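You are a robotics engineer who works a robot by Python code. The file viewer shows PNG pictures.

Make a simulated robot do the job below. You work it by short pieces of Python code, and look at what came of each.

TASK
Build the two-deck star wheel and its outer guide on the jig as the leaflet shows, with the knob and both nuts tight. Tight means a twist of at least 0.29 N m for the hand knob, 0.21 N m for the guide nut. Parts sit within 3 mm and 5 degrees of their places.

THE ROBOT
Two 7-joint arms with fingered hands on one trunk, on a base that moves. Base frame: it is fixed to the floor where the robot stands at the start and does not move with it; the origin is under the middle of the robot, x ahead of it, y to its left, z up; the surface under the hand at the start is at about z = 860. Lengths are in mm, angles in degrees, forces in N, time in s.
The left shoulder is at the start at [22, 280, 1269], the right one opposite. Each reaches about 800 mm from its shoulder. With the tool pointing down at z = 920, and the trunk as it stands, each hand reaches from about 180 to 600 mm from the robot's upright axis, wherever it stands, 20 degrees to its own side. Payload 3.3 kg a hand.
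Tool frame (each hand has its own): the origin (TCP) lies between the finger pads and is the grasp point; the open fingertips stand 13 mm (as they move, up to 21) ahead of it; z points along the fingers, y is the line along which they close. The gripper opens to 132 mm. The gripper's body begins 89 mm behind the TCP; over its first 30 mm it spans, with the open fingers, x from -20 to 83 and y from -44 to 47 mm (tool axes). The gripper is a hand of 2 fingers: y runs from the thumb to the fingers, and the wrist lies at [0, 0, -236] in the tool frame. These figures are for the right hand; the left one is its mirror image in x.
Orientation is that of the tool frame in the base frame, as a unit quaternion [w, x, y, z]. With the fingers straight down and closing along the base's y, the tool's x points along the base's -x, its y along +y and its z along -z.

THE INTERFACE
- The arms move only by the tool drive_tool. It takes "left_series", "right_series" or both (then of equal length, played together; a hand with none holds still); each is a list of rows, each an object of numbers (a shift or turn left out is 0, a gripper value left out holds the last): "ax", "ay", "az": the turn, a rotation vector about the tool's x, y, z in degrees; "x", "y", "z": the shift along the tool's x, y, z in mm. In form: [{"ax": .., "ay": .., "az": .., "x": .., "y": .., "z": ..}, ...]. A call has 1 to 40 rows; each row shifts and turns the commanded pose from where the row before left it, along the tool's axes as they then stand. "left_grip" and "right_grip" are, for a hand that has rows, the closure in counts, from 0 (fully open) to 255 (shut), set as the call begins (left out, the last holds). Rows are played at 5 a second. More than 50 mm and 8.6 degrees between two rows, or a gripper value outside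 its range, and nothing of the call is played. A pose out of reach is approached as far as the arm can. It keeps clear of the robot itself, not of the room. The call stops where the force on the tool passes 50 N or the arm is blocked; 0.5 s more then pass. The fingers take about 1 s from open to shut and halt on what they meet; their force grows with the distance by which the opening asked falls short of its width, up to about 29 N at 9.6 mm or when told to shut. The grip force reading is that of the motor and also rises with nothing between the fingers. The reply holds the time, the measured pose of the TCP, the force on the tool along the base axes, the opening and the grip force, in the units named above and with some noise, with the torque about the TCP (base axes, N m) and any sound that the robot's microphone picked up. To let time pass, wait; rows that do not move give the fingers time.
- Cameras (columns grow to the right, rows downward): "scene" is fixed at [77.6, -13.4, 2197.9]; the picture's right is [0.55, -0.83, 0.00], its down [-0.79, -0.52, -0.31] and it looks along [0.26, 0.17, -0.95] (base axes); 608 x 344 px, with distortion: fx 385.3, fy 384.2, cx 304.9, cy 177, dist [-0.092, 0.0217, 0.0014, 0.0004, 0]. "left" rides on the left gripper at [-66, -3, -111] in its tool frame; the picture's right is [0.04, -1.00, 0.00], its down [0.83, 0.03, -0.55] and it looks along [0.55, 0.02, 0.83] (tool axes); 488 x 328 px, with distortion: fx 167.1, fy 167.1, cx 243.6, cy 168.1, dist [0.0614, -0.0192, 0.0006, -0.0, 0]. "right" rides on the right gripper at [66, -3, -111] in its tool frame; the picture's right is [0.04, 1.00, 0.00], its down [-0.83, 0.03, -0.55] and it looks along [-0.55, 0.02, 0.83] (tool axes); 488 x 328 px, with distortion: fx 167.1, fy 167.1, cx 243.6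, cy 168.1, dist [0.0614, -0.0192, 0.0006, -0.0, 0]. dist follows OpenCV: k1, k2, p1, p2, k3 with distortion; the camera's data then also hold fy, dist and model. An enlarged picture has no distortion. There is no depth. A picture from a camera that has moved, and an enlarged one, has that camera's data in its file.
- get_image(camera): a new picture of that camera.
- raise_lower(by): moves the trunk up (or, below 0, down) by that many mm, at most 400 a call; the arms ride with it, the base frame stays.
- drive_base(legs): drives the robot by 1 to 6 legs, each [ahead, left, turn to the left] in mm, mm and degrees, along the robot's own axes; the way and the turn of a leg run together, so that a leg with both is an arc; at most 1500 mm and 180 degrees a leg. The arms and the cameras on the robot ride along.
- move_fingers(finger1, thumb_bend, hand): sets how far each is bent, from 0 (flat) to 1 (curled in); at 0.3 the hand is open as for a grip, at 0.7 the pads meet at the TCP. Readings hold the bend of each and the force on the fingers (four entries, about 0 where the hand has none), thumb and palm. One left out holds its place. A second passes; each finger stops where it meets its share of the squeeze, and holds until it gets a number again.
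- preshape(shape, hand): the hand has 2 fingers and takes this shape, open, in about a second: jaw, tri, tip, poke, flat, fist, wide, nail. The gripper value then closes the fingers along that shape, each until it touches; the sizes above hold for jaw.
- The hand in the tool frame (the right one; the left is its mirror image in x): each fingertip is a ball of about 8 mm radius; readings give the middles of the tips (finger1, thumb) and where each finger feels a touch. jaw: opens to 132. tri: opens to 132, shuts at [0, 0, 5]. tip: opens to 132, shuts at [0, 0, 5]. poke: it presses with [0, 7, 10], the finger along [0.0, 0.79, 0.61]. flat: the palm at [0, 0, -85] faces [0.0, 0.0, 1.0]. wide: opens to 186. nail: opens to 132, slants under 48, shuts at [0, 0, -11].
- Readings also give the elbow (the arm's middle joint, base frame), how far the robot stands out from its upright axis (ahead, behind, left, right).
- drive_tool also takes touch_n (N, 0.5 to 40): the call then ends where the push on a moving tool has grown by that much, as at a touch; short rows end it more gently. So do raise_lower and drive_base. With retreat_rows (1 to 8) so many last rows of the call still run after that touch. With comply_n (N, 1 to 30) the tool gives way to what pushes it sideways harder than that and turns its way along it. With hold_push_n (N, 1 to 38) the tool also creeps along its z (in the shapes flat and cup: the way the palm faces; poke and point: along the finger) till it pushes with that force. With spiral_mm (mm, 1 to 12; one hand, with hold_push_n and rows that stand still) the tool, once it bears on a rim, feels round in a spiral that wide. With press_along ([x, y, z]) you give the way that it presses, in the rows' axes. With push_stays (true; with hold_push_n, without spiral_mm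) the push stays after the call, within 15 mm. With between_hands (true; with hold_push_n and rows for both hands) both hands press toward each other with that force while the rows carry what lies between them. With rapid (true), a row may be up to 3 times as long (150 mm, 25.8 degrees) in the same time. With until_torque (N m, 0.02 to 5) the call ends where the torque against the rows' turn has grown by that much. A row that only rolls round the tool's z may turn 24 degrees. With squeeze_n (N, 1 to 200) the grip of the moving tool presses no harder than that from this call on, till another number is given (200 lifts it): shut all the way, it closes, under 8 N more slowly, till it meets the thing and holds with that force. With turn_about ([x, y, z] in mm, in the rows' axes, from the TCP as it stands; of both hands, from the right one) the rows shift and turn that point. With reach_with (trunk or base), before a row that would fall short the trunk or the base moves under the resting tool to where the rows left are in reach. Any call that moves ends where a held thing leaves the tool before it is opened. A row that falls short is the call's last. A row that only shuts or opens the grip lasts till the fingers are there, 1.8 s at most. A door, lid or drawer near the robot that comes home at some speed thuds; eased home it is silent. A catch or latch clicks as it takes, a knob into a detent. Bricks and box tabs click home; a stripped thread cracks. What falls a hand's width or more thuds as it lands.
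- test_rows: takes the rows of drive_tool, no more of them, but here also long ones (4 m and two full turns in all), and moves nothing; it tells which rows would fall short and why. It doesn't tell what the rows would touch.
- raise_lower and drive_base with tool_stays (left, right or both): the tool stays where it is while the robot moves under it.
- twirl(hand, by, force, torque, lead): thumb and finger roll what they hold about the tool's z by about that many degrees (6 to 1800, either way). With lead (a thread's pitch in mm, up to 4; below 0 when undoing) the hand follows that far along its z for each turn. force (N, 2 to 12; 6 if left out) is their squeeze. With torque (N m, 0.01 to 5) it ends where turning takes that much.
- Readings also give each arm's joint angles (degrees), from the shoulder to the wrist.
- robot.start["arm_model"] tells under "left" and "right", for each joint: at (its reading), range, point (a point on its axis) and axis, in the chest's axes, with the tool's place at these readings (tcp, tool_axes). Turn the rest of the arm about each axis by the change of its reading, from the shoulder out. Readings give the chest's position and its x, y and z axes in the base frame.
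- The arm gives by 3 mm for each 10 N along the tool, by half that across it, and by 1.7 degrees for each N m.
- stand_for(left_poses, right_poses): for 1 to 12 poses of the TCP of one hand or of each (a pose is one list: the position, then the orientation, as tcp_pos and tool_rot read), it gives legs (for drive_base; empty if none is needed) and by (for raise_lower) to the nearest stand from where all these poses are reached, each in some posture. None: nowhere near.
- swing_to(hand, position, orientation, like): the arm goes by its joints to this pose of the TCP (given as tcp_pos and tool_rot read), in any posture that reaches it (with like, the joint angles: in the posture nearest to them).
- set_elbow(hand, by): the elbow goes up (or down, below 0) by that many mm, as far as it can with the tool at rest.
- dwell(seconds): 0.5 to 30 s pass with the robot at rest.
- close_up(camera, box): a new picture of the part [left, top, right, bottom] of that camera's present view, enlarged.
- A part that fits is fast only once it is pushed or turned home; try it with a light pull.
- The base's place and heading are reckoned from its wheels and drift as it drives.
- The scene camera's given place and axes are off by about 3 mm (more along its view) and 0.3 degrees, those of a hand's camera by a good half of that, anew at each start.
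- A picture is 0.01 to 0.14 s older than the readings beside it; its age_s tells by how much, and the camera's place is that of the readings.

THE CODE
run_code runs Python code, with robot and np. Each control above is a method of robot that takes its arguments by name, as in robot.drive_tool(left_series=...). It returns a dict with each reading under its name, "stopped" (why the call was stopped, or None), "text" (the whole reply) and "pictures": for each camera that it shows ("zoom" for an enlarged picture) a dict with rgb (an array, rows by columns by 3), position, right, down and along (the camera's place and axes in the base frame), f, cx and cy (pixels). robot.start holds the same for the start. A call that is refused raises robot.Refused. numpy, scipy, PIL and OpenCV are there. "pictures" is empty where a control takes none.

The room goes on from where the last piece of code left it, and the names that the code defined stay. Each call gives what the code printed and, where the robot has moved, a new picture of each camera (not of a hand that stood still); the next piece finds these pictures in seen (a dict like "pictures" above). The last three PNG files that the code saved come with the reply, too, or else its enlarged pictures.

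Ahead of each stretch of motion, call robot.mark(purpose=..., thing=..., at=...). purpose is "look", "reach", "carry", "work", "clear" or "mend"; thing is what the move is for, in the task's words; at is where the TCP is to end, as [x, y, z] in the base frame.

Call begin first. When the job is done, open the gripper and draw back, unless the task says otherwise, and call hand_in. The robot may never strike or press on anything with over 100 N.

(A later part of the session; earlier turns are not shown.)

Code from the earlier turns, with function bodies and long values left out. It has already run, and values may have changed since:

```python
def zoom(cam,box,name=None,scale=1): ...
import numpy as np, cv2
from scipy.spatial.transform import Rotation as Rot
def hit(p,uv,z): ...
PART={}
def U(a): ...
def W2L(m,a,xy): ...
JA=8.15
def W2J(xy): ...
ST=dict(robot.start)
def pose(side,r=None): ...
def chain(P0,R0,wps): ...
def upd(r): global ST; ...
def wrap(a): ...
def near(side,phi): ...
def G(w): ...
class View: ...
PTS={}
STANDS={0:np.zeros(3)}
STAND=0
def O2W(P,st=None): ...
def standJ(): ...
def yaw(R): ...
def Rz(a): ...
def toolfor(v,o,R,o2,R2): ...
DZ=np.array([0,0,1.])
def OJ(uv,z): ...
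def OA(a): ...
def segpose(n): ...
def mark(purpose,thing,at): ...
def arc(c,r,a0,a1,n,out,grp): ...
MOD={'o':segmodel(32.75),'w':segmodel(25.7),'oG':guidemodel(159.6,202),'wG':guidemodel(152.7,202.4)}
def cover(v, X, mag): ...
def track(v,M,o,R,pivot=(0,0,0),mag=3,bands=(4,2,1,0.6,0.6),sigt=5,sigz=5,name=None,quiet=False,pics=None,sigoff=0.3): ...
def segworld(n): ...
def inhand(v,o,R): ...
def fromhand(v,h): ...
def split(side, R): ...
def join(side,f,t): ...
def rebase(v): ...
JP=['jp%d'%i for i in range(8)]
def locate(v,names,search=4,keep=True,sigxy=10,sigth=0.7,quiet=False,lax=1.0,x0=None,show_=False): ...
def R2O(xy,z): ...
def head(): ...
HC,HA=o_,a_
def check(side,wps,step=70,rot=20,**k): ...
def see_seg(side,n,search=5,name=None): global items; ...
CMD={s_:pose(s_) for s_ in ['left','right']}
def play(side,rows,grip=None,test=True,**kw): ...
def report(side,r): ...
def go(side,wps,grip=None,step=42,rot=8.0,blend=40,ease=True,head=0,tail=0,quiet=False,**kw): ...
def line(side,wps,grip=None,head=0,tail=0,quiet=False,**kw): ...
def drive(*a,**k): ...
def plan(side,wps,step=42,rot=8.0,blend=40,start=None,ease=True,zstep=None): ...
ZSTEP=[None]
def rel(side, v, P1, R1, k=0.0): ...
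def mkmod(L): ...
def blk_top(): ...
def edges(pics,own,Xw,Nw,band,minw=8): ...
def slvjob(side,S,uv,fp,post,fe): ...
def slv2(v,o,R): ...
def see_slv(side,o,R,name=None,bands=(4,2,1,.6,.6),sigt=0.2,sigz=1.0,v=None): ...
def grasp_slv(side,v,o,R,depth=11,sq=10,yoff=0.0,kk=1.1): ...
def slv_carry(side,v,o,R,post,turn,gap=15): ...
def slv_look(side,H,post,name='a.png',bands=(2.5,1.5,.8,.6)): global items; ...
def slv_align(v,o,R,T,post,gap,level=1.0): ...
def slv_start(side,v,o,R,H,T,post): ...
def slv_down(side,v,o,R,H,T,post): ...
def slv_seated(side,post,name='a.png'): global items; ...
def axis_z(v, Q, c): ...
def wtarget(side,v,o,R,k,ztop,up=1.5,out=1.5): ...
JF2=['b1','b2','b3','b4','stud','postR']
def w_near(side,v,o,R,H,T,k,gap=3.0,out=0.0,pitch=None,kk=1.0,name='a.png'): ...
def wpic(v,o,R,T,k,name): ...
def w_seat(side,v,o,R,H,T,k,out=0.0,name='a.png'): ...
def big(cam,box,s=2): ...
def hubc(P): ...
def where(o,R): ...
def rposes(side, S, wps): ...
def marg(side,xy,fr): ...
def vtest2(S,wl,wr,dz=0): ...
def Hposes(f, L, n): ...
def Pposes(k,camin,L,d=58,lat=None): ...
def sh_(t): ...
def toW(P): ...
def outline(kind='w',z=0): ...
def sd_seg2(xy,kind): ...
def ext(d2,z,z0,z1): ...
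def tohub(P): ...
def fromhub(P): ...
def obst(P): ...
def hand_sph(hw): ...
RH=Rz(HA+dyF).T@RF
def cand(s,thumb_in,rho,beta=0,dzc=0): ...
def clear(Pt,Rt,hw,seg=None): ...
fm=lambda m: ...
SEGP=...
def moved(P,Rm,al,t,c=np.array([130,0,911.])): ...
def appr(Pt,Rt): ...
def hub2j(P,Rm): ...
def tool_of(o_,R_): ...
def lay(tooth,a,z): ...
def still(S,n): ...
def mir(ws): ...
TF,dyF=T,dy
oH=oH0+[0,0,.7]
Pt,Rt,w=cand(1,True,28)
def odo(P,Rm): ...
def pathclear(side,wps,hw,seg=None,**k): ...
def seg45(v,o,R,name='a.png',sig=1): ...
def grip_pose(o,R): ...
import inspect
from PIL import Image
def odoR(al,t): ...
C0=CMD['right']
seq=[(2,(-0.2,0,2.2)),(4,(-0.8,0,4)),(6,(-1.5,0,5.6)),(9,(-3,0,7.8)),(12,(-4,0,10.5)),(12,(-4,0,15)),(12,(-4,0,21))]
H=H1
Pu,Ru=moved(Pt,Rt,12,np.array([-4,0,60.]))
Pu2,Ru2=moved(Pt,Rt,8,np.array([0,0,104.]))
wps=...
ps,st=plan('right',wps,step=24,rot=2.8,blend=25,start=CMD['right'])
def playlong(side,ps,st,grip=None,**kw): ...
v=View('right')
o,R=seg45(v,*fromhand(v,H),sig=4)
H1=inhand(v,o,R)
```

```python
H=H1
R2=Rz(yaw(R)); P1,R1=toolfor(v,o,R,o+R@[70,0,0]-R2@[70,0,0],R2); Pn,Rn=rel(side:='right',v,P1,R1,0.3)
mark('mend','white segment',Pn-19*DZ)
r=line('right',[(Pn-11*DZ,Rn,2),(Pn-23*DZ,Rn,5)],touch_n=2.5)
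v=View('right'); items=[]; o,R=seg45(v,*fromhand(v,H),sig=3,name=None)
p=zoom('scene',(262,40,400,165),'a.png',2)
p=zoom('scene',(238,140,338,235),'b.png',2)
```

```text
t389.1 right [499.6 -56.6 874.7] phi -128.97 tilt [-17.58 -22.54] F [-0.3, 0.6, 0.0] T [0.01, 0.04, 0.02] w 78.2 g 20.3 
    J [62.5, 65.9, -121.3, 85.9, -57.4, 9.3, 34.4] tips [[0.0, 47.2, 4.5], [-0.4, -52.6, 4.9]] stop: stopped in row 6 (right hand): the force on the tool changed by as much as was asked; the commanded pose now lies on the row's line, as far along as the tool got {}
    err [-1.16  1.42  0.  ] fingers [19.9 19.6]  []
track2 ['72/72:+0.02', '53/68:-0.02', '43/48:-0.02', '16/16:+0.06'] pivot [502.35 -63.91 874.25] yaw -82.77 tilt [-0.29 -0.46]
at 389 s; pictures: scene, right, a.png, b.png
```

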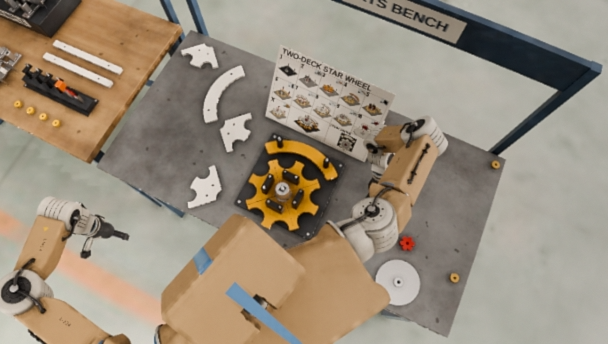

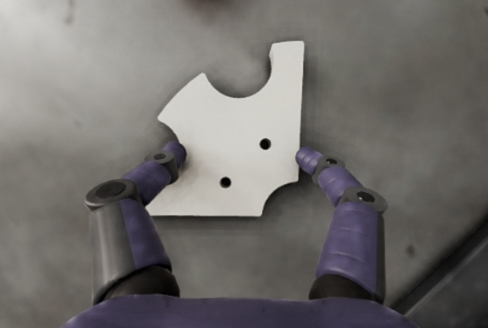

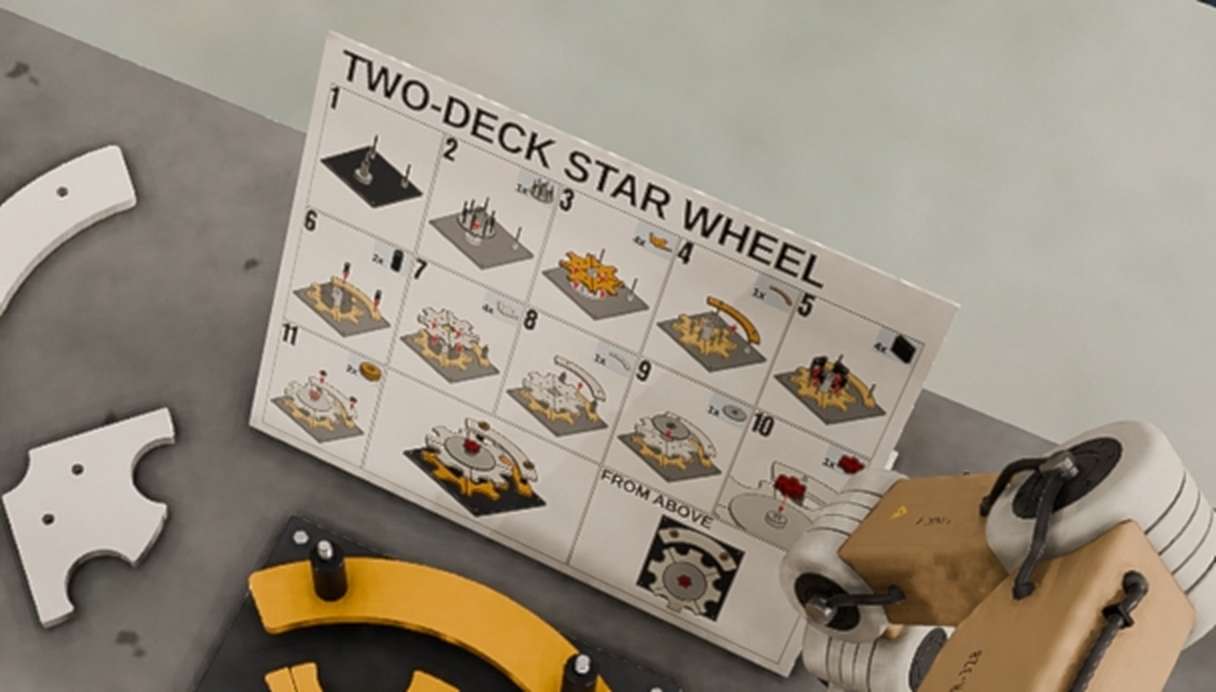

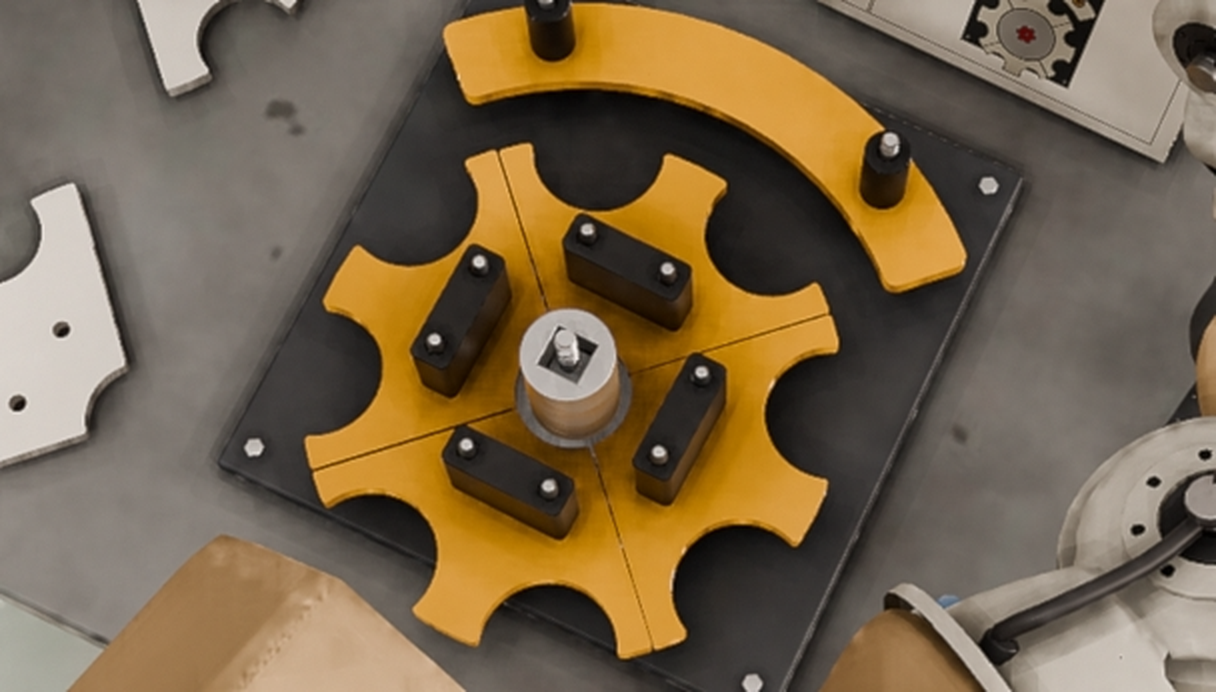

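```python
def res2(t): return 'ok' if t[0]=='ok' else (t if isinstance(t,str) else ' '.join(x[0].upper()+':'+x.split('row')[1][:12].strip() for x in t[0].split(' | ')))
tooth={n:W2J(segpose(n)[0]+(115-58.26)*U(segpose(n)[1])) for n in('wL1','wL2','wL3')}; outw={n:wrap(segpose(n)[1]-JA) for n in tooth}; print(tooth,outw)
DISC=np.array([-103,-480.])
def job0(S,f,L,LP=15):
    g=tooth['wL2']; a=outw['wL2']; e=np.array([115,0.])
    wl=[(g,920,a,0),(g,873,a,0),(g,960,a,-6),((g+e)/2+[10,10],1020,a/2,-10),(e,1000,0,-LP)]+[(e,973,0,-LP)]*6
    hp=Hposes(f,L,6); fp=S[2]-80
    wr=[(DISC,930,fp,L),(DISC,878,fp,L),(DISC,960,fp,L),((-60,-300),1030,(f+fp)/2,L),((-30,-200),1030,f,L),((-30,-200),1030,f,L),((-15,-100),1030,f,L),(hp[1][0],1030,f,L),hp[1],hp[2],hp[1]]
    return wl,wr
for S in [(-345,0,-10),(-345,20,-20),(-345,0,-20),(-345,-20,-20),(-345,20,-15),(-345,50,-20),(-345,50,-28),(-345,0,-28),(-345,100,-28)]:
    out=[]
    for f,L in[(-90,-20),(-90,-28),(-110,-28),(-110,-35)]:
        t=vtest2(S,*job0(S,f,L)); out.append(res2(t))
    print(S,out,t[1])
```

```text
{'wL1': array([-93.46, 308.4 ]), 'wL2': array([153.16, 243.82]), 'wL3': array([356.53, 578.87])} {'wL1': np.float64(89.18029756000226), 'wL2': np.float64(-90.04361272928665), 'wL3': np.float64(178.99894021679393)}
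(-345, 0, -10) ['L:9, 10, 11,', 'L:9, 10, 11,', 'L:9, 10, 11,', 'L:9, 10, 11,'] {'left': (-141, 88), 'right': (74, -34)}
(-345, 20, -20) ['L:9, 10, 11,', 'L:9, 10, 11,', 'L:9, 10, 11,', 'L:9, 10, 11, R:7 ('] {'left': (-144, 87), 'right': (65, -29)}
(-345, 0, -20) ['L:9, 10, 11, R:14, 15, 16', 'L:9, 10, 11,', 'L:9, 10, 11,', 'L:9, 10, 11,'] {'left': (-142, 91), 'right': (63, -32)}
(-345, -20, -20) ['L:9, 10, 11, R:13, 14, 15,', 'L:9, 10, 11,', 'L:9, 10, 11,', 'L:9, 10, 11,'] {'left': (-139, 94), 'right': (61, -35)}
(-345, 20, -15) ['L:9, 10, 11,', 'L:9, 10, 11,', 'L:9, 10, 11,', 'L:9, 10, 11,'] {'left': (-144, 86), 'right': (71, -30)}
(-345, 50, -20) ['L:9, 10, 11,', 'L:9, 10, 11,', 'L:9, 10, 11,', 'L:9, 10, 11, R:7 ('] {'left': (-148, 83), 'right': (68, -25)}
(-345, 50, -28) ['L:9, 10, 11, R:13, 14, 15,', 'L:9, 10, 11, R:7 (', 'L:9, 10, 11, R:7 (', 'L:9, 10, 11, R:6, 7, 8 ('] {'left': (-148, 85), 'right': (60, -24)}
(-345, 0, -28) ['L:9, 10, 11, R:13, 14, 15,', 'L:9, 10, 11, R:13, 14, 15,', 'L:9, 10, 11, R:14, 16 (', 'L:9, 10, 11, R:7 ('] {'left': (-141, 93), 'right': (56, -31)}
(-345, 100, -28) ['L:9, 10, 11, R:6, 7, 8 (', 'L:9, 10, 11, R:6, 7, 8 (', 'L:9, 10, 11, R:6, 7, 8 (', 'L:9, 10, 11, R:6, 7, 8, 9'] {'left': (-154, 78), 'right': (64, -16)}
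at 389 s; pictures: scene
```

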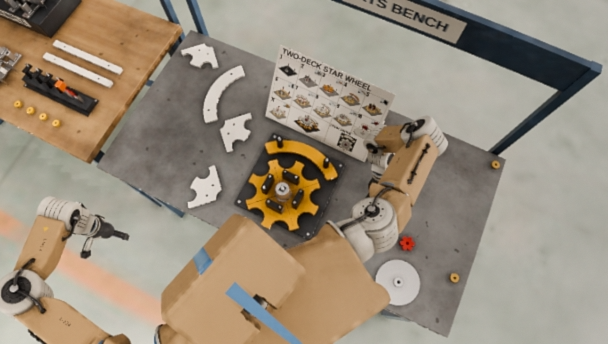

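```python
def job0(S,f,L,n='wL2',camin=True,LP=15):
    g=tooth[n]; a=outw[n]; e=np.array([115,0.]); c=180 if camin else 0; s=1 if camin else -1
    wl=[(g,920,a+c,0),(g,873,a+c,0),(g,960,a+c,6*s),((g+e)/2+[10,10],1020,a/2+c,10*s),(e,1000,c,LP*s)]+[(e,973,c,LP*s)]*6
    hp=Hposes(f,L,6); fp=S[2]-80
    wr=[(DISC,930,fp,L),(DISC,878,fp,L),(DISC,960,fp,L),((-60,-300),1030,(f+fp)/2,L),((-30,-200),1030,f,L),((-30,-200),1030,f,L),((-15,-100),1030,f,L),(hp[1][0],1030,f,L),hp[1],hp[2],hp[1]]
    return wl,wr
for S in [(-345,0,-10),(-345,20,-15),(-345,20,-20),(-345,50,-20)]:
    out=[]
    for f,L in[(-90,-20),(-90,-28),(-110,-28),(-110,-35)]:
        t=vtest2(S,*job0(S,f,L)); out.append(res2(t))
    print('wL2 camin',S,out,t[1])
for S in [(-345,-40,-5),(-345,-20,-10),(-345,0,-10),(-345,20,-15),(-360,0,-10),(-360,-20,-5)]:
    out=[]
    for f,L in[(-90,-20),(-90,-28),(-110,-28)]:
        t=vtest2(S,*job0(S,f,L,'wL1',False)); out.append(res2(t))
    print('wL1 camout',S,out,t[1])
print(vtest2((-345,20,-15),*job0((-345,20,-15),-90,-28)))
```

```text
wL2 camin (-345, 0, -10) ['L:10, 11, 12,', 'L:10, 11, 12,', 'L:10, 11, 12,', 'L:10, 11, 12,'] {'left': (38, -91), 'right': (74, -34)}
wL2 camin (-345, 20, -15) ['L:10, 11, 12,', 'L:10, 11, 12,', 'L:10, 11, 12,', 'L:10, 11, 12,'] {'left': (35, -93), 'right': (71, -30)}
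wL2 camin (-345, 20, -20) ['ok', 'ok', 'ok', 'ok'] {'left': (35, -92), 'right': (65, -29)}
wL2 camin (-345, 50, -20) ['L:10, 11, 12,', 'L:11, 12, 13,', 'L:11, 12, 13,', 'L:11, 12, 13, R:7 ('] {'left': (31, -96), 'right': (68, -25)}
wL1 camout (-345, -40, -5) ['L:10, 11, 12,', 'L:10, 11, 12,', 'L:10, 11, 12,'] {'left': (58, 93), 'right': (75, -40)}
wL1 camout (-345, -20, -10) ['L:10, 11, 12,', 'L:10, 11, 12,', 'L:10, 11, 12,'] {'left': (55, 91), 'right': (72, -37)}
wL1 camout (-345, 0, -10) ['L:10, 11, 12,', 'L:10, 11, 12,', 'L:10, 11, 12,'] {'left': (51, 88), 'right': (74, -34)}
wL1 camout (-345, 20, -15) ['L:10, 11, 12,', 'L:10, 11, 12,', 'L:10, 11, 12,'] {'left': (47, 86), 'right': (71, -30)}
wL1 camout (-360, 0, -10) ['L:10, 11, 12,', 'L:10, 11, 12,', 'L:10, 11, 12,'] {'left': (50, 90), 'right': (73, -32)}
wL1 camout (-360, -20, -5) ['L:10, 11, 12,', 'L:10, 11, 12,', 'L:10, 11, 12,'] {'left': (53, 92), 'right': (76, -35)}
('left hand would fall short: row 10, 11, 12, 13, 14, 15, 16 (row 10: joint 3 at its end (1 is at the shoulder); short by ', {'left': (35, -93), 'right': (71, -10)})
at 389 s; pictures: scene
```

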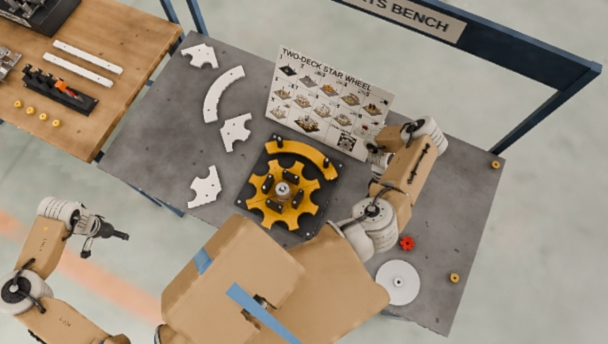

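```python
def slotjob(k,camin,LP,f,L,zs=(1000,973)):
    a=90*k; c=a+(180 if camin else 0); e=115*U(a); s=1 if camin else -1
    hp=Hposes(f,L,6)
    return [(e+[0,60],1020,c-15*0,LP*s),(e,zs[0],c,LP*s),(e,zs[1],c,LP*s),(e,zs[1],c,LP*s),(e,zs[1],c,LP*s)],[((-15,-100),1030,f,L)]*2+[(hp[1][0],1030,f,L),hp[1],hp[2]]
for dz in(0,-60):
  for S in [(-345,-10,-20),(-345,20,-20),(-345,0,-25),(-345,30,-25),(-345,60,-25),(-345,20,-30),(-345,60,-30),(-345,100,-30)]:
    out=[]
    for camin,LP in[(True,15),(True,20),(False,15),(False,20)]:
        t=vtest2(S,*slotjob(0,camin,LP,-100,-33),dz=dz); out.append(res2(t)[:22])
    print(dz,S,out)
print(ST['trunk travel left (down, up)'],ST['chest position'],ST['stands out'])
```

```text
0 (-345, -10, -20) ['ok', 'ok', 'ok', 'ok']
0 (-345, 20, -20) ['ok', 'L:7, 8, 9, 10', 'ok', 'L:7, 8, 9, 10']
0 (-345, 0, -25) ['ok', 'ok', 'ok', 'ok']
0 (-345, 30, -25) ['ok', 'ok', 'ok', 'ok']
0 (-345, 60, -25) ['ok', 'L:7, 8, 9, 10', 'ok', 'L:7, 8, 9, 10']
0 (-345, 20, -30) ['ok', 'ok', 'ok', 'ok']
0 (-345, 60, -30) ['ok', 'ok', 'ok', 'ok']
0 (-345, 100, -30) ['ok', 'L:8, 9, 10 (', 'ok', 'L:8, 9, 10 (']
-60 (-345, -10, -20) ['ok', 'ok', 'ok', 'ok']
-60 (-345, 20, -20) ['ok', 'ok', 'ok', 'ok']
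-60 (-345, 0, -25) ['ok', 'ok', 'ok', 'ok']
-60 (-345, 30, -25) ['ok', 'ok', 'ok', 'ok']
-60 (-345, 60, -25) ['ok', 'ok', 'ok', 'ok']
-60 (-345, 20, -30) ['ok', 'ok', 'ok', 'ok']
-60 (-345, 60, -30) ['ok', 'ok', 'ok', 'ok']
-60 (-345, 100, -30) ['ok', 'ok', 'ok', 'ok']
[-674.0, 87.0] [22.0, 45.0, 1393.1] [498.0, 299.0, 494.0, 603.0]
at 389 s; pictures: scene
```

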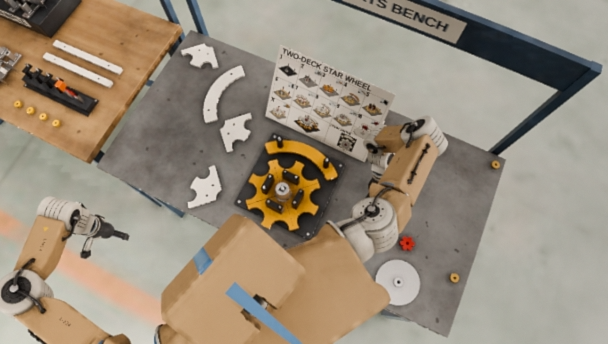

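```python
for S in [(-345,0,-20),(-345,10,-22),(-345,10,-25),(-345,25,-25)]:
    print('wL2 camin',S,[res2(vtest2(S,*job0(S,f,L,LP=20)))[:20] for f,L in[(-90,-25),(-100,-28),(-100,-32),(-110,-28)]])
def ins(k,camin,LP,d=58):
    a=90*k; f=a+(180 if camin else 0); L=LP if camin else -LP; e=115*U(a); s=e+d*U(a)
    return [(s,1010,f,L),(s,983,f,L),((s+e)/2,983,f,L),(e,983,f,L),(e,973,f,L)]
for S in [(-345,-20,-10),(-365,-30,0),(-388,-35,9),(-400,-70,5),(-420,-100,10),(-400,-100,0),(-430,-140,15),(-400,-140,10),(-380,-100,10),(-440,-100,0)]:
    out=[]
    for k in(1,2):
        for camin in(True,False):
            out.append('%d%s:'%(k,'in' if camin else 'out')+res2(vtest2(S,ins(k,camin,15),Hposes(-90,-28,5)))[:12])
    for camin in(True,False):
        out.append('3%s:'%('in' if camin else 'out')+res2(vtest2(S,Hposes(90,-32,5),ins(3,camin,15)))[:12])
    print(S,out)
```

```text
wL2 camin (-345, 0, -20) ['ok', 'ok', 'ok', 'ok']
wL2 camin (-345, 10, -22) ['ok', 'ok', 'ok', 'ok']
wL2 camin (-345, 10, -25) ['R:13, 14, 15,', 'ok', 'ok', 'ok']
wL2 camin (-345, 25, -25) ['R:14, 16 (', 'ok', 'R:7 (', 'ok']
(-345, -20, -10) ['1in:ok', '1out:ok', '2in:L:6, 7, 8, 9', '2out:L:6, 7, 8, 9', '3in:R:5, 6 (', '3out:ok']
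(-365, -30, 0) ['1in:ok', '1out:ok', '2in:L:6, 7, 8 (', '2out:L:6, 7, 8 (', '3in:R:5, 6 (', '3out:ok']
(-388, -35, 9) ['1in:ok', '1out:ok', '2in:L:6, 7, 8, 9', '2out:L:6, 7, 8 (', '3in:ok', '3out:ok']
(-400, -70, 5) ['1in:ok', '1out:ok', '2in:ok', '2out:ok', '3in:R:5, 6 (', '3out:ok']
(-420, -100, 10) ['1in:ok', '1out:ok', '2in:ok', '2out:ok', '3in:R:5, 6 (', '3out:ok']
(-400, -100, 0) ['1in:ok', '1out:ok', '2in:ok', '2out:ok', '3in:R:5, 6 (', '3out:ok']
(-430, -140, 15) ['1in:ok', '1out:ok', '2in:ok', '2out:ok', '3in:R:5, 6 (', '3out:ok']
(-400, -140, 10) ['1in:ok', '1out:ok', '2in:ok', '2out:ok', '3in:ok', '3out:ok']
(-380, -100, 10) ['1in:ok', '1out:ok', '2in:L:6 (', '2out:L:6 (', '3in:R:5, 6 (', '3out:ok']
(-440, -100, 0) ['1in:ok', '1out:ok', '2in:ok', '2out:ok', '3in:R:5, 6 (', '3out:ok']
at 389 s; pictures: scene
```

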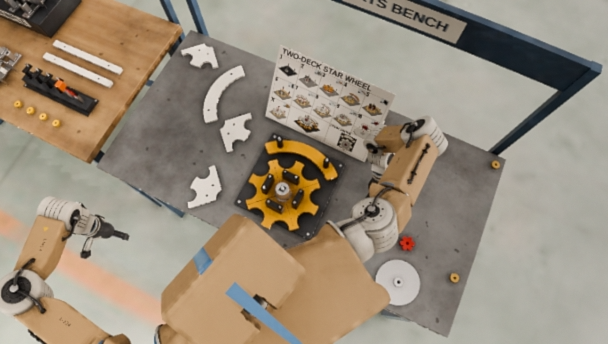

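```python
Pc,Rc=CMD['right']; f0,t0=split('right',Rc)
mark('clear','white segment',Pc+110*DZ)
wps=[(Pc+30*DZ,f0,t0),(Pc+110*DZ+np.r_[-25*U(head()-90),0],f0+25,t0*0.2)]
print(check('right',wps))
r=go('right',wps,grip=G(92),head=2,step=35,squeeze_n=200)
v=View('right'); items=[]
o,R=track(v,MOD['w'],np.r_[o[:2],871.4],Rz(yaw(R)),pivot=(115.5,0,0),bands=(5,3,1.5,.8,.6),sigt=0.3,sigz=2,name='a.png')
oWR,RWR=O2W(o),Rz(yaw(R)+STANDS[STAND][2]); print('wR world',oWR,yaw(RWR),'tooth jig',W2J((oWR+RWR@[115,0,0])[:2]))
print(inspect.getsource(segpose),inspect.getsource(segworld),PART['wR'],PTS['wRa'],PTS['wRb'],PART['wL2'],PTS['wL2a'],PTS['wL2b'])
```

```text
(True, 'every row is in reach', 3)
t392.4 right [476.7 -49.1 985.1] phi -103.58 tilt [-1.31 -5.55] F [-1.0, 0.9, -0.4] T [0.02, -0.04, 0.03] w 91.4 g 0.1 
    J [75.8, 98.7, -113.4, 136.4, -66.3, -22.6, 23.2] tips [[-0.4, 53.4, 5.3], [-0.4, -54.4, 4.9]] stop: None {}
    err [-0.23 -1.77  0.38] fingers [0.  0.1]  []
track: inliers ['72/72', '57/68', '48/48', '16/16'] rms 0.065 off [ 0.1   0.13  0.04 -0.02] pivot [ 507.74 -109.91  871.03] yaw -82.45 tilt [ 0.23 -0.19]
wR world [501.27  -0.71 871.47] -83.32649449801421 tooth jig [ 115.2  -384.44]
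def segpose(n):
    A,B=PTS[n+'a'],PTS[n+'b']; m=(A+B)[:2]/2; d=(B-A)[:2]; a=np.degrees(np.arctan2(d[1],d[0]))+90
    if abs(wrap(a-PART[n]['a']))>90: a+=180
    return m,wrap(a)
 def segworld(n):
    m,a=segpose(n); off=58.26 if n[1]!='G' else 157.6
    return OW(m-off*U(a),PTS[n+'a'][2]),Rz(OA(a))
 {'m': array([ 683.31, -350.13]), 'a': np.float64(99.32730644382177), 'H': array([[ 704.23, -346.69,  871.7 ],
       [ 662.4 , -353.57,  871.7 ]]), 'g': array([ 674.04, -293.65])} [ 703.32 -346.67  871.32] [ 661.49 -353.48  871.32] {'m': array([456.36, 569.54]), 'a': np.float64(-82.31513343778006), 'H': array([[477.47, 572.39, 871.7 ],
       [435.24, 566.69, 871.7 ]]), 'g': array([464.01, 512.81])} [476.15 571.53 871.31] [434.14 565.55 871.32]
at 392 s; pictures: scene, right, a.png
```

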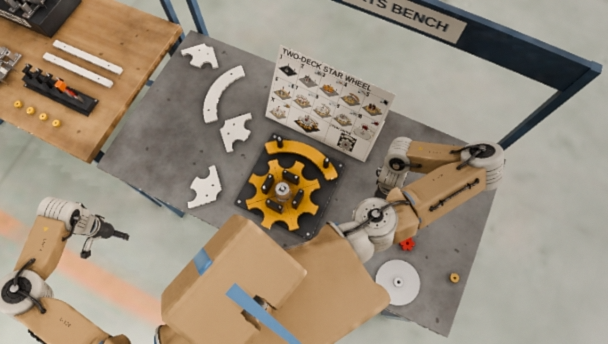

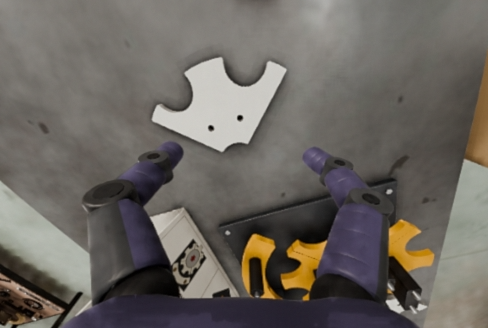

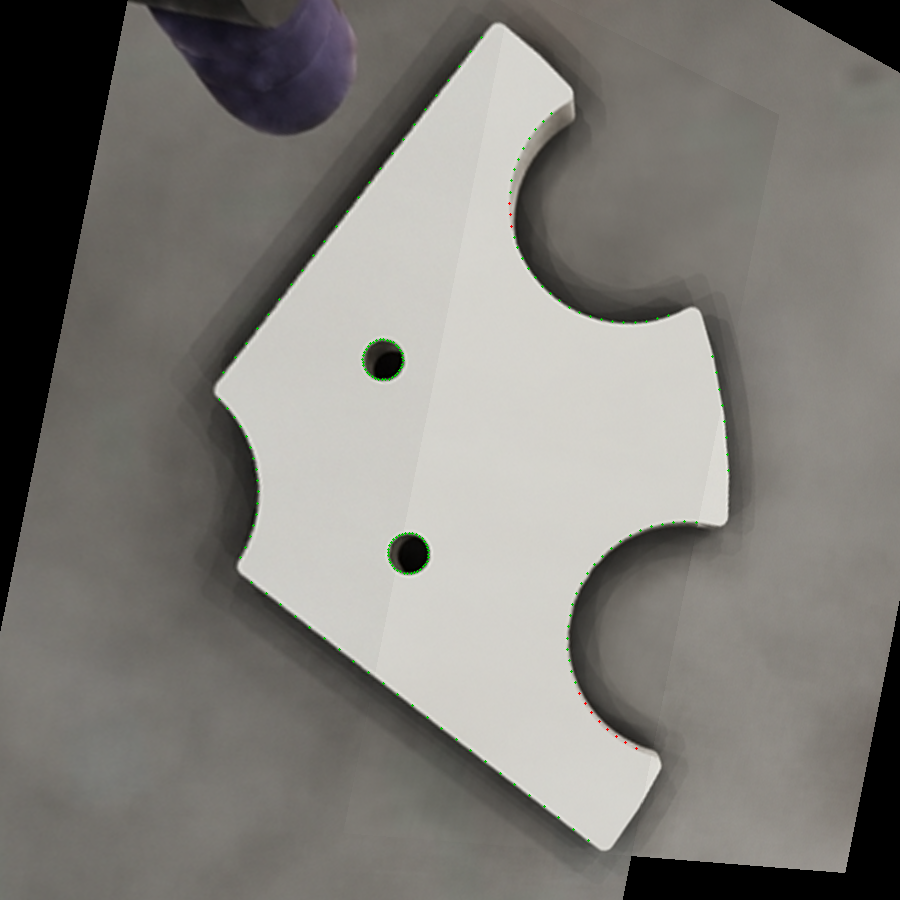

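```python
a_=yaw(RWR); m_=(oWR+RWR@[58.26,0,0])[:2]
PTS['wRa']=np.r_[m_+21.2*U(a_-90),871.32]; PTS['wRb']=np.r_[m_+21.2*U(a_+90),871.32]; PART['wR'].update(m=m_,a=a_,g=m_+57*U(a_)); print(segpose('wR'))
for s_ in('left','right'): print(s_,W2L(np.array(ST['robot x, y, heading'][:2]),head(),np.array(ST[s_+'_elbow'][:2])),ST[s_+'_elbow'][2],W2L(np.array(ST['robot x, y, heading'][:2]),head(),pose(s_)[0][:2]),split(s_,pose(s_)[1])[0]-head())
mark('reach','white segment',OJ(tooth['wL2'],920))
r=drive((-345,8,-22))
v=View('left'); items=[]; T,dy=locate(v,JF2+JP,search=9,keep=False,sigxy=20,sigth=2)
```

```text
(array([508.04, -58.57]), np.float64(-83.3264944980142))
left [280.4  423.16] 1400.6 [445.02 323.  ] -221.0575148701971
right [   0.65 -569.81] 1385.4 [  99.49 -454.36] -170.19378921719454
legs [[ 53.69 174.11 -79.57]]
stand [-346.31    9.8   -23.23] None t 396.2 [498.0, 295.0, 493.0, 639.0] []
located b3:0.18 b4:0.07 stud:0.14 jp6:0.05 shift [ 4.7  -5.96 -0.48 -0.04 -0.04 -0.81]
at 396 s; pictures: scene, right, left, 4115_zoom.png, 4116_zoom.png, 4117_zoom.png
```

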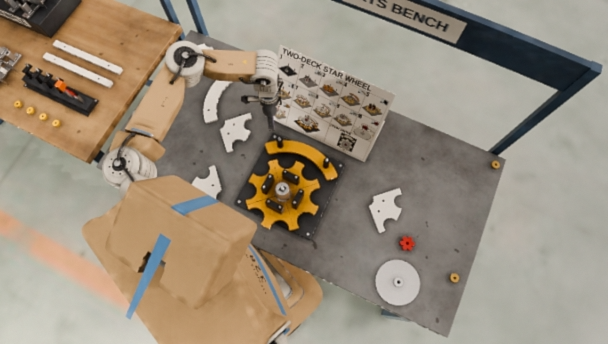

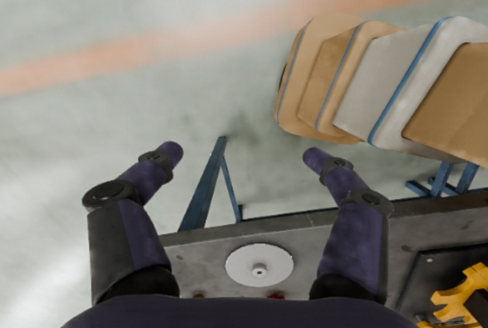

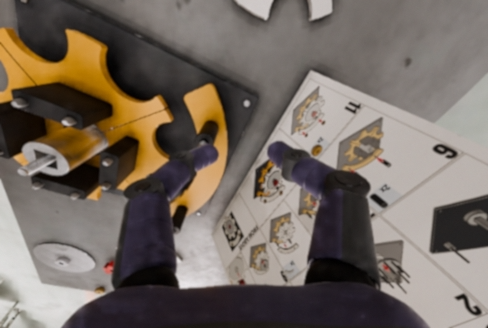

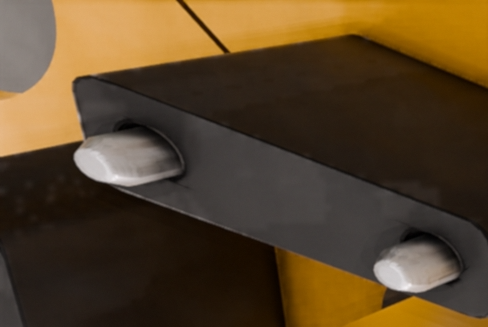

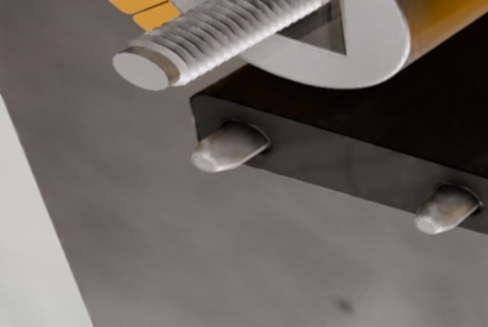

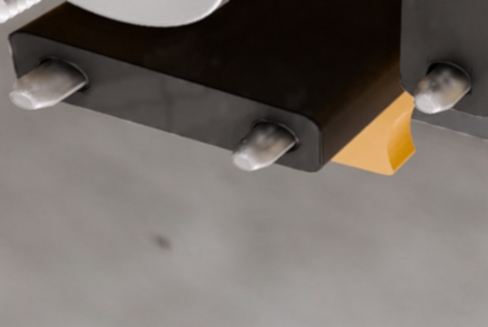

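```python
T,dy=locate(v,JF2+JP,search=2.5,x0=v.x,keep=False,sigxy=20,sigth=2); rebase(v); print(standJ())
def flush():
    Image.new('RGB',(8,8)).save('z.png')
def go2(wl,wr,gl_=None,gr_=None,step=42,rot=8,blend=40,zstep=None,head=0,tail=0,test=True,**kw):
    # both hands at once; the shorter path is stretched to the longer one's rows
    out={}; ends={}
    def mk(side,w,k=1.): 
        ps,st=plan(side,w,step*k,rot*k,blend,start=CMD[side],zstep=(zstep or step)*k); return ps,st
    A={s:mk(s,w) for s,w in(('left',wl),('right',wr))}; n=max(len(a[0]) for a in A.values())
    for s,w in(('left',wl),('right',wr)):
        k=1.
        while len(A[s][0])<n:
            k*=.97; B=mk(s,w,k)
            if len(B[0])>n or k<.2: break
            A[s]=B
        ps,st=A[s]; out[s]=[dict(x=0.)]*head+chain(*st,ps)+[dict(x=0.)]*(n-len(ps)+tail); ends[s]=ps[-1]
    t=robot.test_rows(left_series=out['left'],right_series=out['right'])['text']
    if test=='only': return len(out['left']),t[:300]
    assert 'every row' in t,t
    a=dict(left_series=out['left'],right_series=out['right'])
    if gl_ is not None: a['left_grip']=gl_
    if gr_ is not None: a['right_grip']=gr_
    r=upd(robot.drive_tool(**a,**kw))
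    for s in out: CMD[s]=ends[s] if r['stopped'] is None else pose(s); report(s,r)
    return r
def lean_t(side,L): return (0,L if side=='right' else -L)
def back(side,P,f,L,d): return np.asarray(P)-d*join(side,f,lean_t(side,L))[:,2]
fD=near('right',OA(JA-100)); LD=-28
gD=OJ(DISC,875.3); PD_=back('right',gD,fD,LD,5)
wr=[(R2O((290,-450),985),fD-30,lean_t('right',-15)),(back('right',PD_,fD,LD,55)+8*DZ,fD,lean_t('right',LD))]
o,R=segworld('wL2'); gp=o+R@[115,0,0]; fL=near('left',yaw(R)+180)
wl=[(gp+np.r_[20*U(head()),110],fL+5),(gp+42*DZ,fL)]
print(split('right',CMD['right'][1]),fD,split('left',CMD['left'][1]),fL)
print(go2(wl,wr,test='only'))
print(join('right',fD,lean_t('right',LD)),U(fD))
```

```text
located b3:0.18 b4:0.07 stud:0.10 shift [ 4.69 -5.96 -0.52 -0.04 -0.03 -0.81]
[-348.51    8.89  -22.43]
(np.float64(175.18035351945068), array([0.13, 5.73])) 268.225474810502 (np.float64(124.53571282269893), array([-0.08, -0.2 ])) 98.1818620812154
(15, 'every row is in reach\nleft fingertips at the last pose, as now bent (base frame): [[427.0, 510.0, 909.0], [480.0, 518.0, 910.0]]\nright fingertips at the last pose, as now bent (base frame): [[247.0, -266.0, 932.0], [356.0, -269.0, 932.0]]')
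[[-0.03 -1.    0.01]
 [-0.88  0.03  0.47]
 [-0.47  0.   -0.88]] [-0.03 -1.  ]
at 396 s; pictures: scene, 4135_zoom.png, 4136_zoom.png, 4137_zoom.png
```

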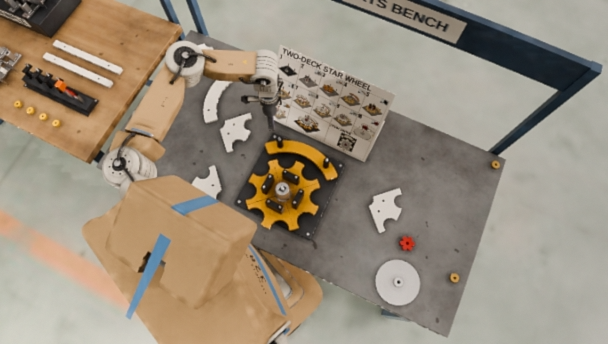

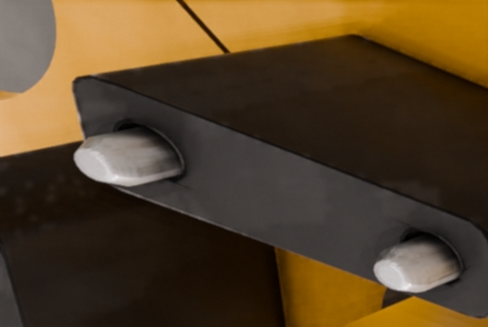

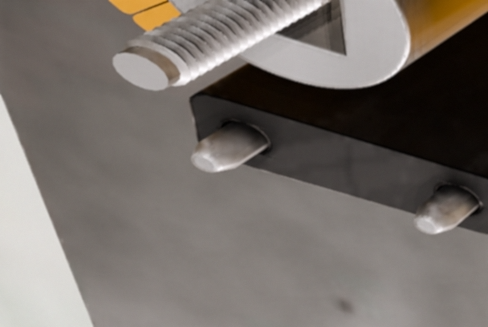

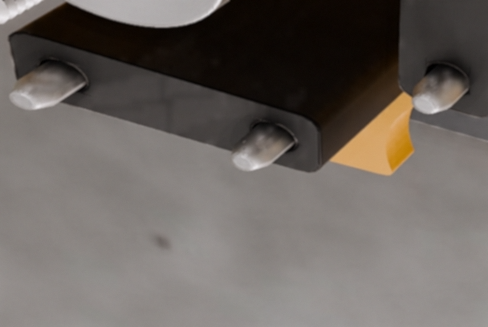

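```python
mark('reach','white segment and clamp disc',wl[-1][0])
r=go2(wl,wr,G(59),G(47),squeeze_n=200)
vl,oL,RL=see_seg('left','wL2',search=6,name='a.png')
v=View('right'); p=v.z(OJ(DISC,870),2.2); Image.fromarray(p['rgb']).resize((976,656),Image.LANCZOS).save('b.png')
p=v.z(OJ(DISC,874),6); Image.fromarray(p['rgb']).resize((976,656),Image.LANCZOS).save('c.png')
```

```text
t400.3 left [452.8 515.1 913.4] phi 98.44 tilt [0.16 0.01] F [0.9, 0.2, 0.9] T [0.02, -0.01, 0.01] w 58.9 g 0.1 
    J [81.0, 49.6, -120.6, 83.4, -51.9, -2.0, -32.4] tips [[-0.6, 36.4, 5.0], [-0.7, -37.6, 4.3]] stop: None {}
    err [-0.1   3.32  0.09] fingers [0. 0.]  []
t400.3 right [ 301.4 -272.4  936.7] phi -91.62 tilt [ 0.6  26.66] F [0.4, 0.5, -1.1] T [0.01, -0.01, -0.02] w 47.0 g 0.1 
    J [76.0, 35.6, -125.4, 38.3, -49.1, 51.9, -86.5] tips [[-0.1, 31.4, 5.0], [0.3, -31.5, 4.5]] stop: None {}
    err [-0.66 -3.01  0.42] fingers [0. 0.]  []
located wL2a:0.03 wL2b:0.03 shift [-0.5   0.09 -0.38 -0.   -0.   -0.  ]
track: inliers ['72/72', '67/68', '48/48', '15/16'] rms 0.036 off [0.06 0.02 0.02 0.  ] pivot [452.38 511.46 870.92] yaw -81.83 tilt [-0.14  0.05]
at 400 s; pictures: scene, right, left, a.png, b.png, c.png
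```

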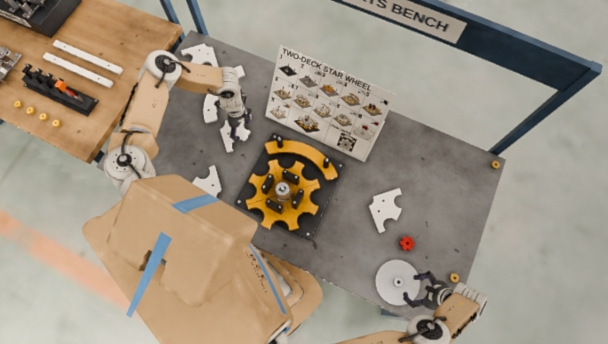

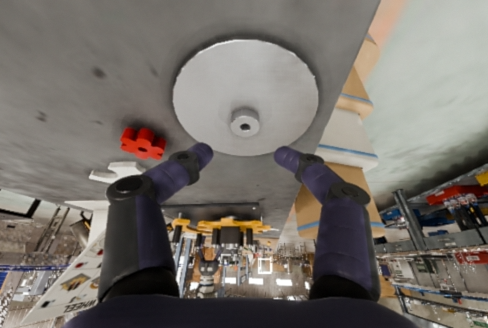

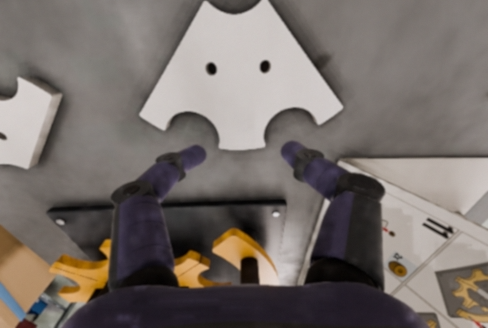

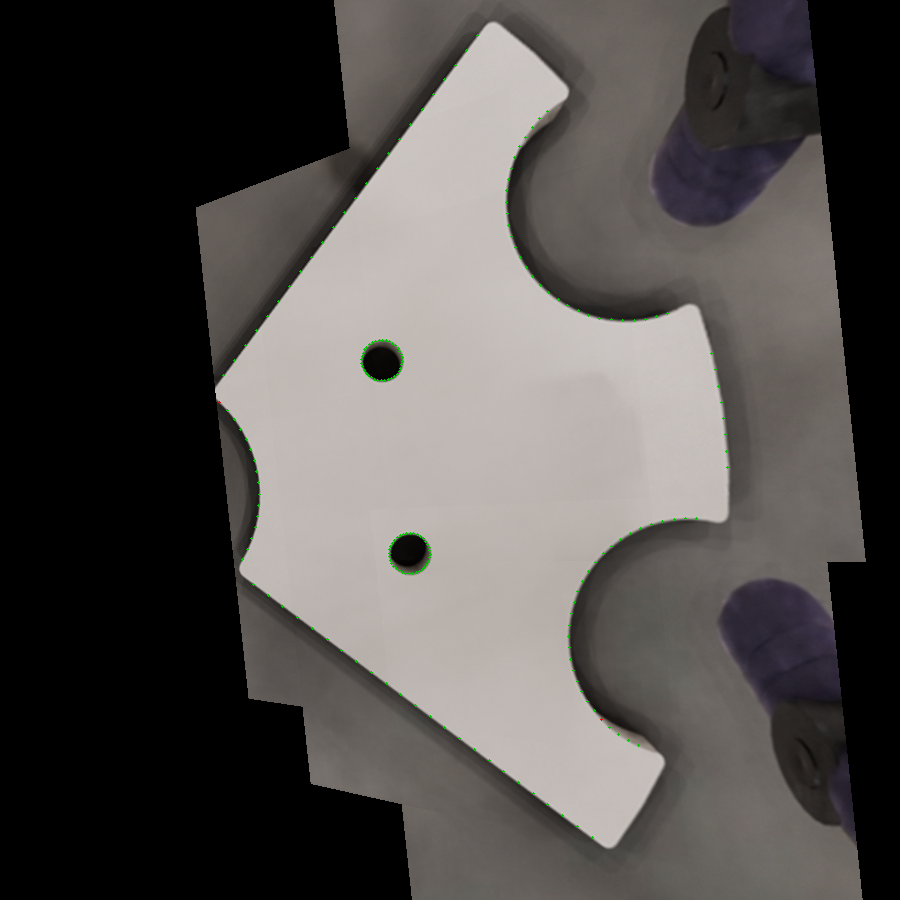

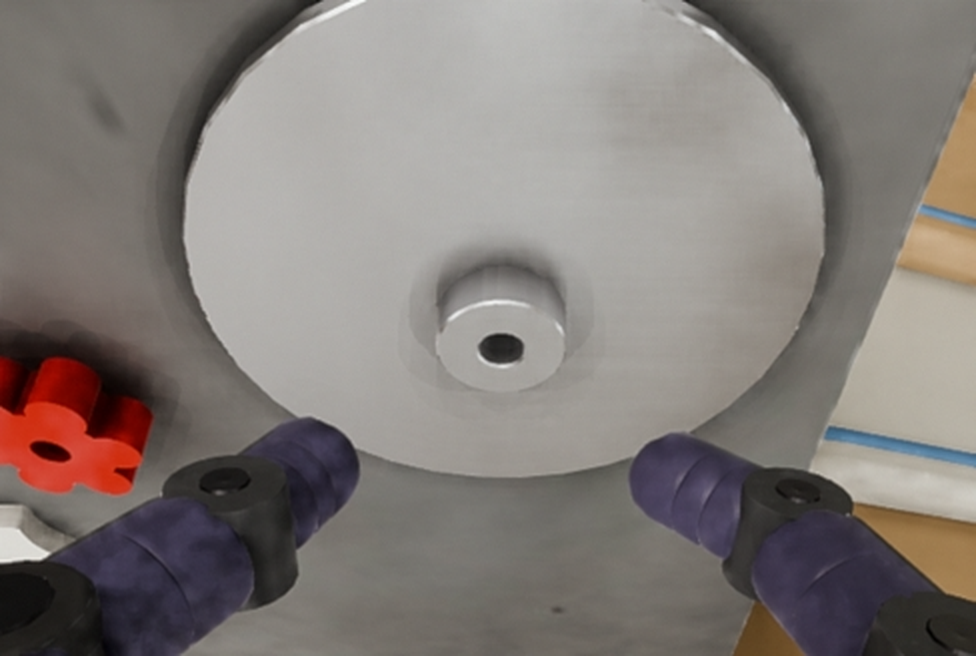

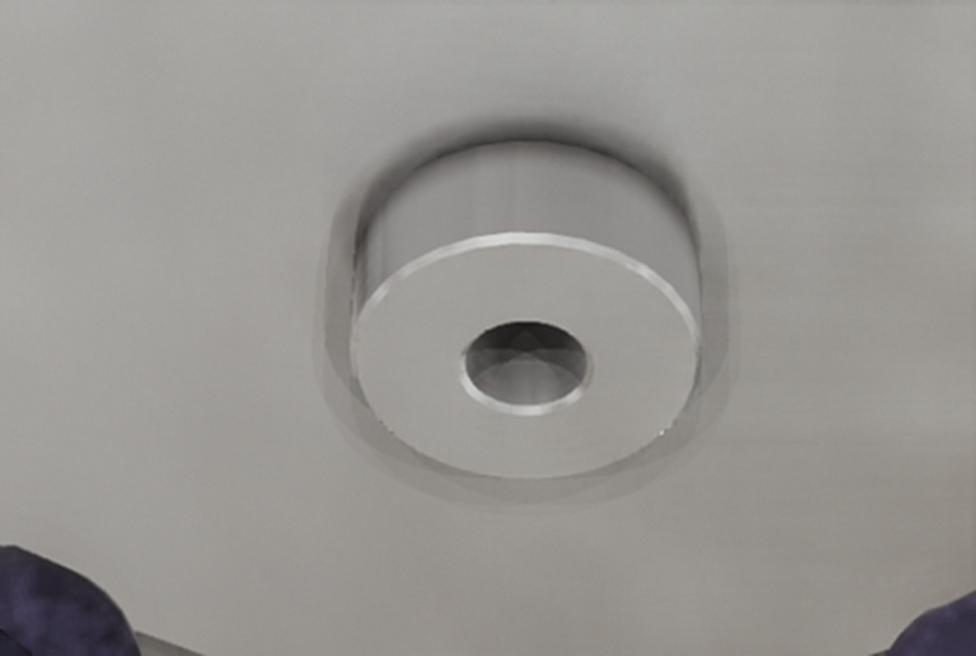

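```python
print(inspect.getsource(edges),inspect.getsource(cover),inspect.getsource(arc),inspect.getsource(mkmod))
pc_=p
# hand picks in the 6x picture (at 2x display)
def rayp(p,uv): 
    uv=(np.array(uv,float)+.5)/2-.5; return hit(p,uv,879.3)
print('boss top L,R,near,far',[rayp(pc_,u) for u in[(354,348),(701,352),(528,234),(528,478)]])
print('hole L,R,near,far',[rayp(pc_,u) for u in[(465,364),(587,365),(526,322),(526,405)]])
c_=(rayp(pc_,(354,348))+rayp(pc_,(701,352)))/2; c2=(rayp(pc_,(526,322))+rayp(pc_,(526,405)))/2; print(c_,c2)
for z in(865,866,867,868): print(z,np.linalg.norm((hit(pc_,(np.array([526,140.])+.5)/2-.5,z)-c2)[:2]))
d_=(v.p['position']-c2); d_[2]=0; d_/=np.linalg.norm(d_)
p=v.z(np.r_[c2[:2],864]+75*d_,6); Image.fromarray(p['rgb']).resize((976,656),Image.LANCZOS).save('a.png'); pr_=p
print(v.p['position'])
```

```text
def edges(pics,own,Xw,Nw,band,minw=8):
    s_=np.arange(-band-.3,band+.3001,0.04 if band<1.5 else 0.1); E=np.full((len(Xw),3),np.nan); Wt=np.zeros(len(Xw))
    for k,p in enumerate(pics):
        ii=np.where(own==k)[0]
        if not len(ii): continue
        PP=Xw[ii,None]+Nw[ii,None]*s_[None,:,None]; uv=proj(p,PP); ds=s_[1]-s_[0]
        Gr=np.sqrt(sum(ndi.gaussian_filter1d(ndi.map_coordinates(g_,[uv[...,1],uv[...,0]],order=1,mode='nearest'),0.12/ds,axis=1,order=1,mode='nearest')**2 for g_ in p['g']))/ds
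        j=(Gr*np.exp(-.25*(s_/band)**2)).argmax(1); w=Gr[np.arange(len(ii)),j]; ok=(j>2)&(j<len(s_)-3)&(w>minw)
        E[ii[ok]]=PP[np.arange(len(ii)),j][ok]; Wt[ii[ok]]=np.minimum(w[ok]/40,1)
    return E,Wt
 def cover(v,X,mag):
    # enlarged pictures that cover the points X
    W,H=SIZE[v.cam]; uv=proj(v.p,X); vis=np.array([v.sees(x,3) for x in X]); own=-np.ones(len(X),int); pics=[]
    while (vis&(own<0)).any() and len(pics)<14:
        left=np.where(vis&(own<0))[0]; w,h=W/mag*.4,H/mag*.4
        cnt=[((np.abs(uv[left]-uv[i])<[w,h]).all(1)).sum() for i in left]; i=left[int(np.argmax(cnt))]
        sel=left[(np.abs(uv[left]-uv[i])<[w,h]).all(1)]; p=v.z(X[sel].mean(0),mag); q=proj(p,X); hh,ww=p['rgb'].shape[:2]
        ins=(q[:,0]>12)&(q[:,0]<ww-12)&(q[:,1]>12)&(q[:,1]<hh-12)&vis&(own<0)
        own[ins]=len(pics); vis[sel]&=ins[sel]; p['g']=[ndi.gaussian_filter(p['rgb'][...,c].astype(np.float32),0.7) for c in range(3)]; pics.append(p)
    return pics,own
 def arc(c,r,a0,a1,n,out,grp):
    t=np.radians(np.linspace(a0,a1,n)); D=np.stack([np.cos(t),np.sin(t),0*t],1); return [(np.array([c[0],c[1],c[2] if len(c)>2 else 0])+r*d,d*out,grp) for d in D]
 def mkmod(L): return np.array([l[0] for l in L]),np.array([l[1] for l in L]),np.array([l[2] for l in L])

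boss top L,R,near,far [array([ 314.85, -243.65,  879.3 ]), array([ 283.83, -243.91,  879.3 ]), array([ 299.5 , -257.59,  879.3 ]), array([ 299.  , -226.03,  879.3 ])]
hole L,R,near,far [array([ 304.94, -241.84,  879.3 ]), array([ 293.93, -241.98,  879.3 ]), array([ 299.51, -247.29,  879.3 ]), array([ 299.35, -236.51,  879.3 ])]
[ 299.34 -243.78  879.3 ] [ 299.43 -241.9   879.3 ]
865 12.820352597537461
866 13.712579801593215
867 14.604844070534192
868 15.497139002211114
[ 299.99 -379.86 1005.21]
at 400 s; pictures: a.png
```

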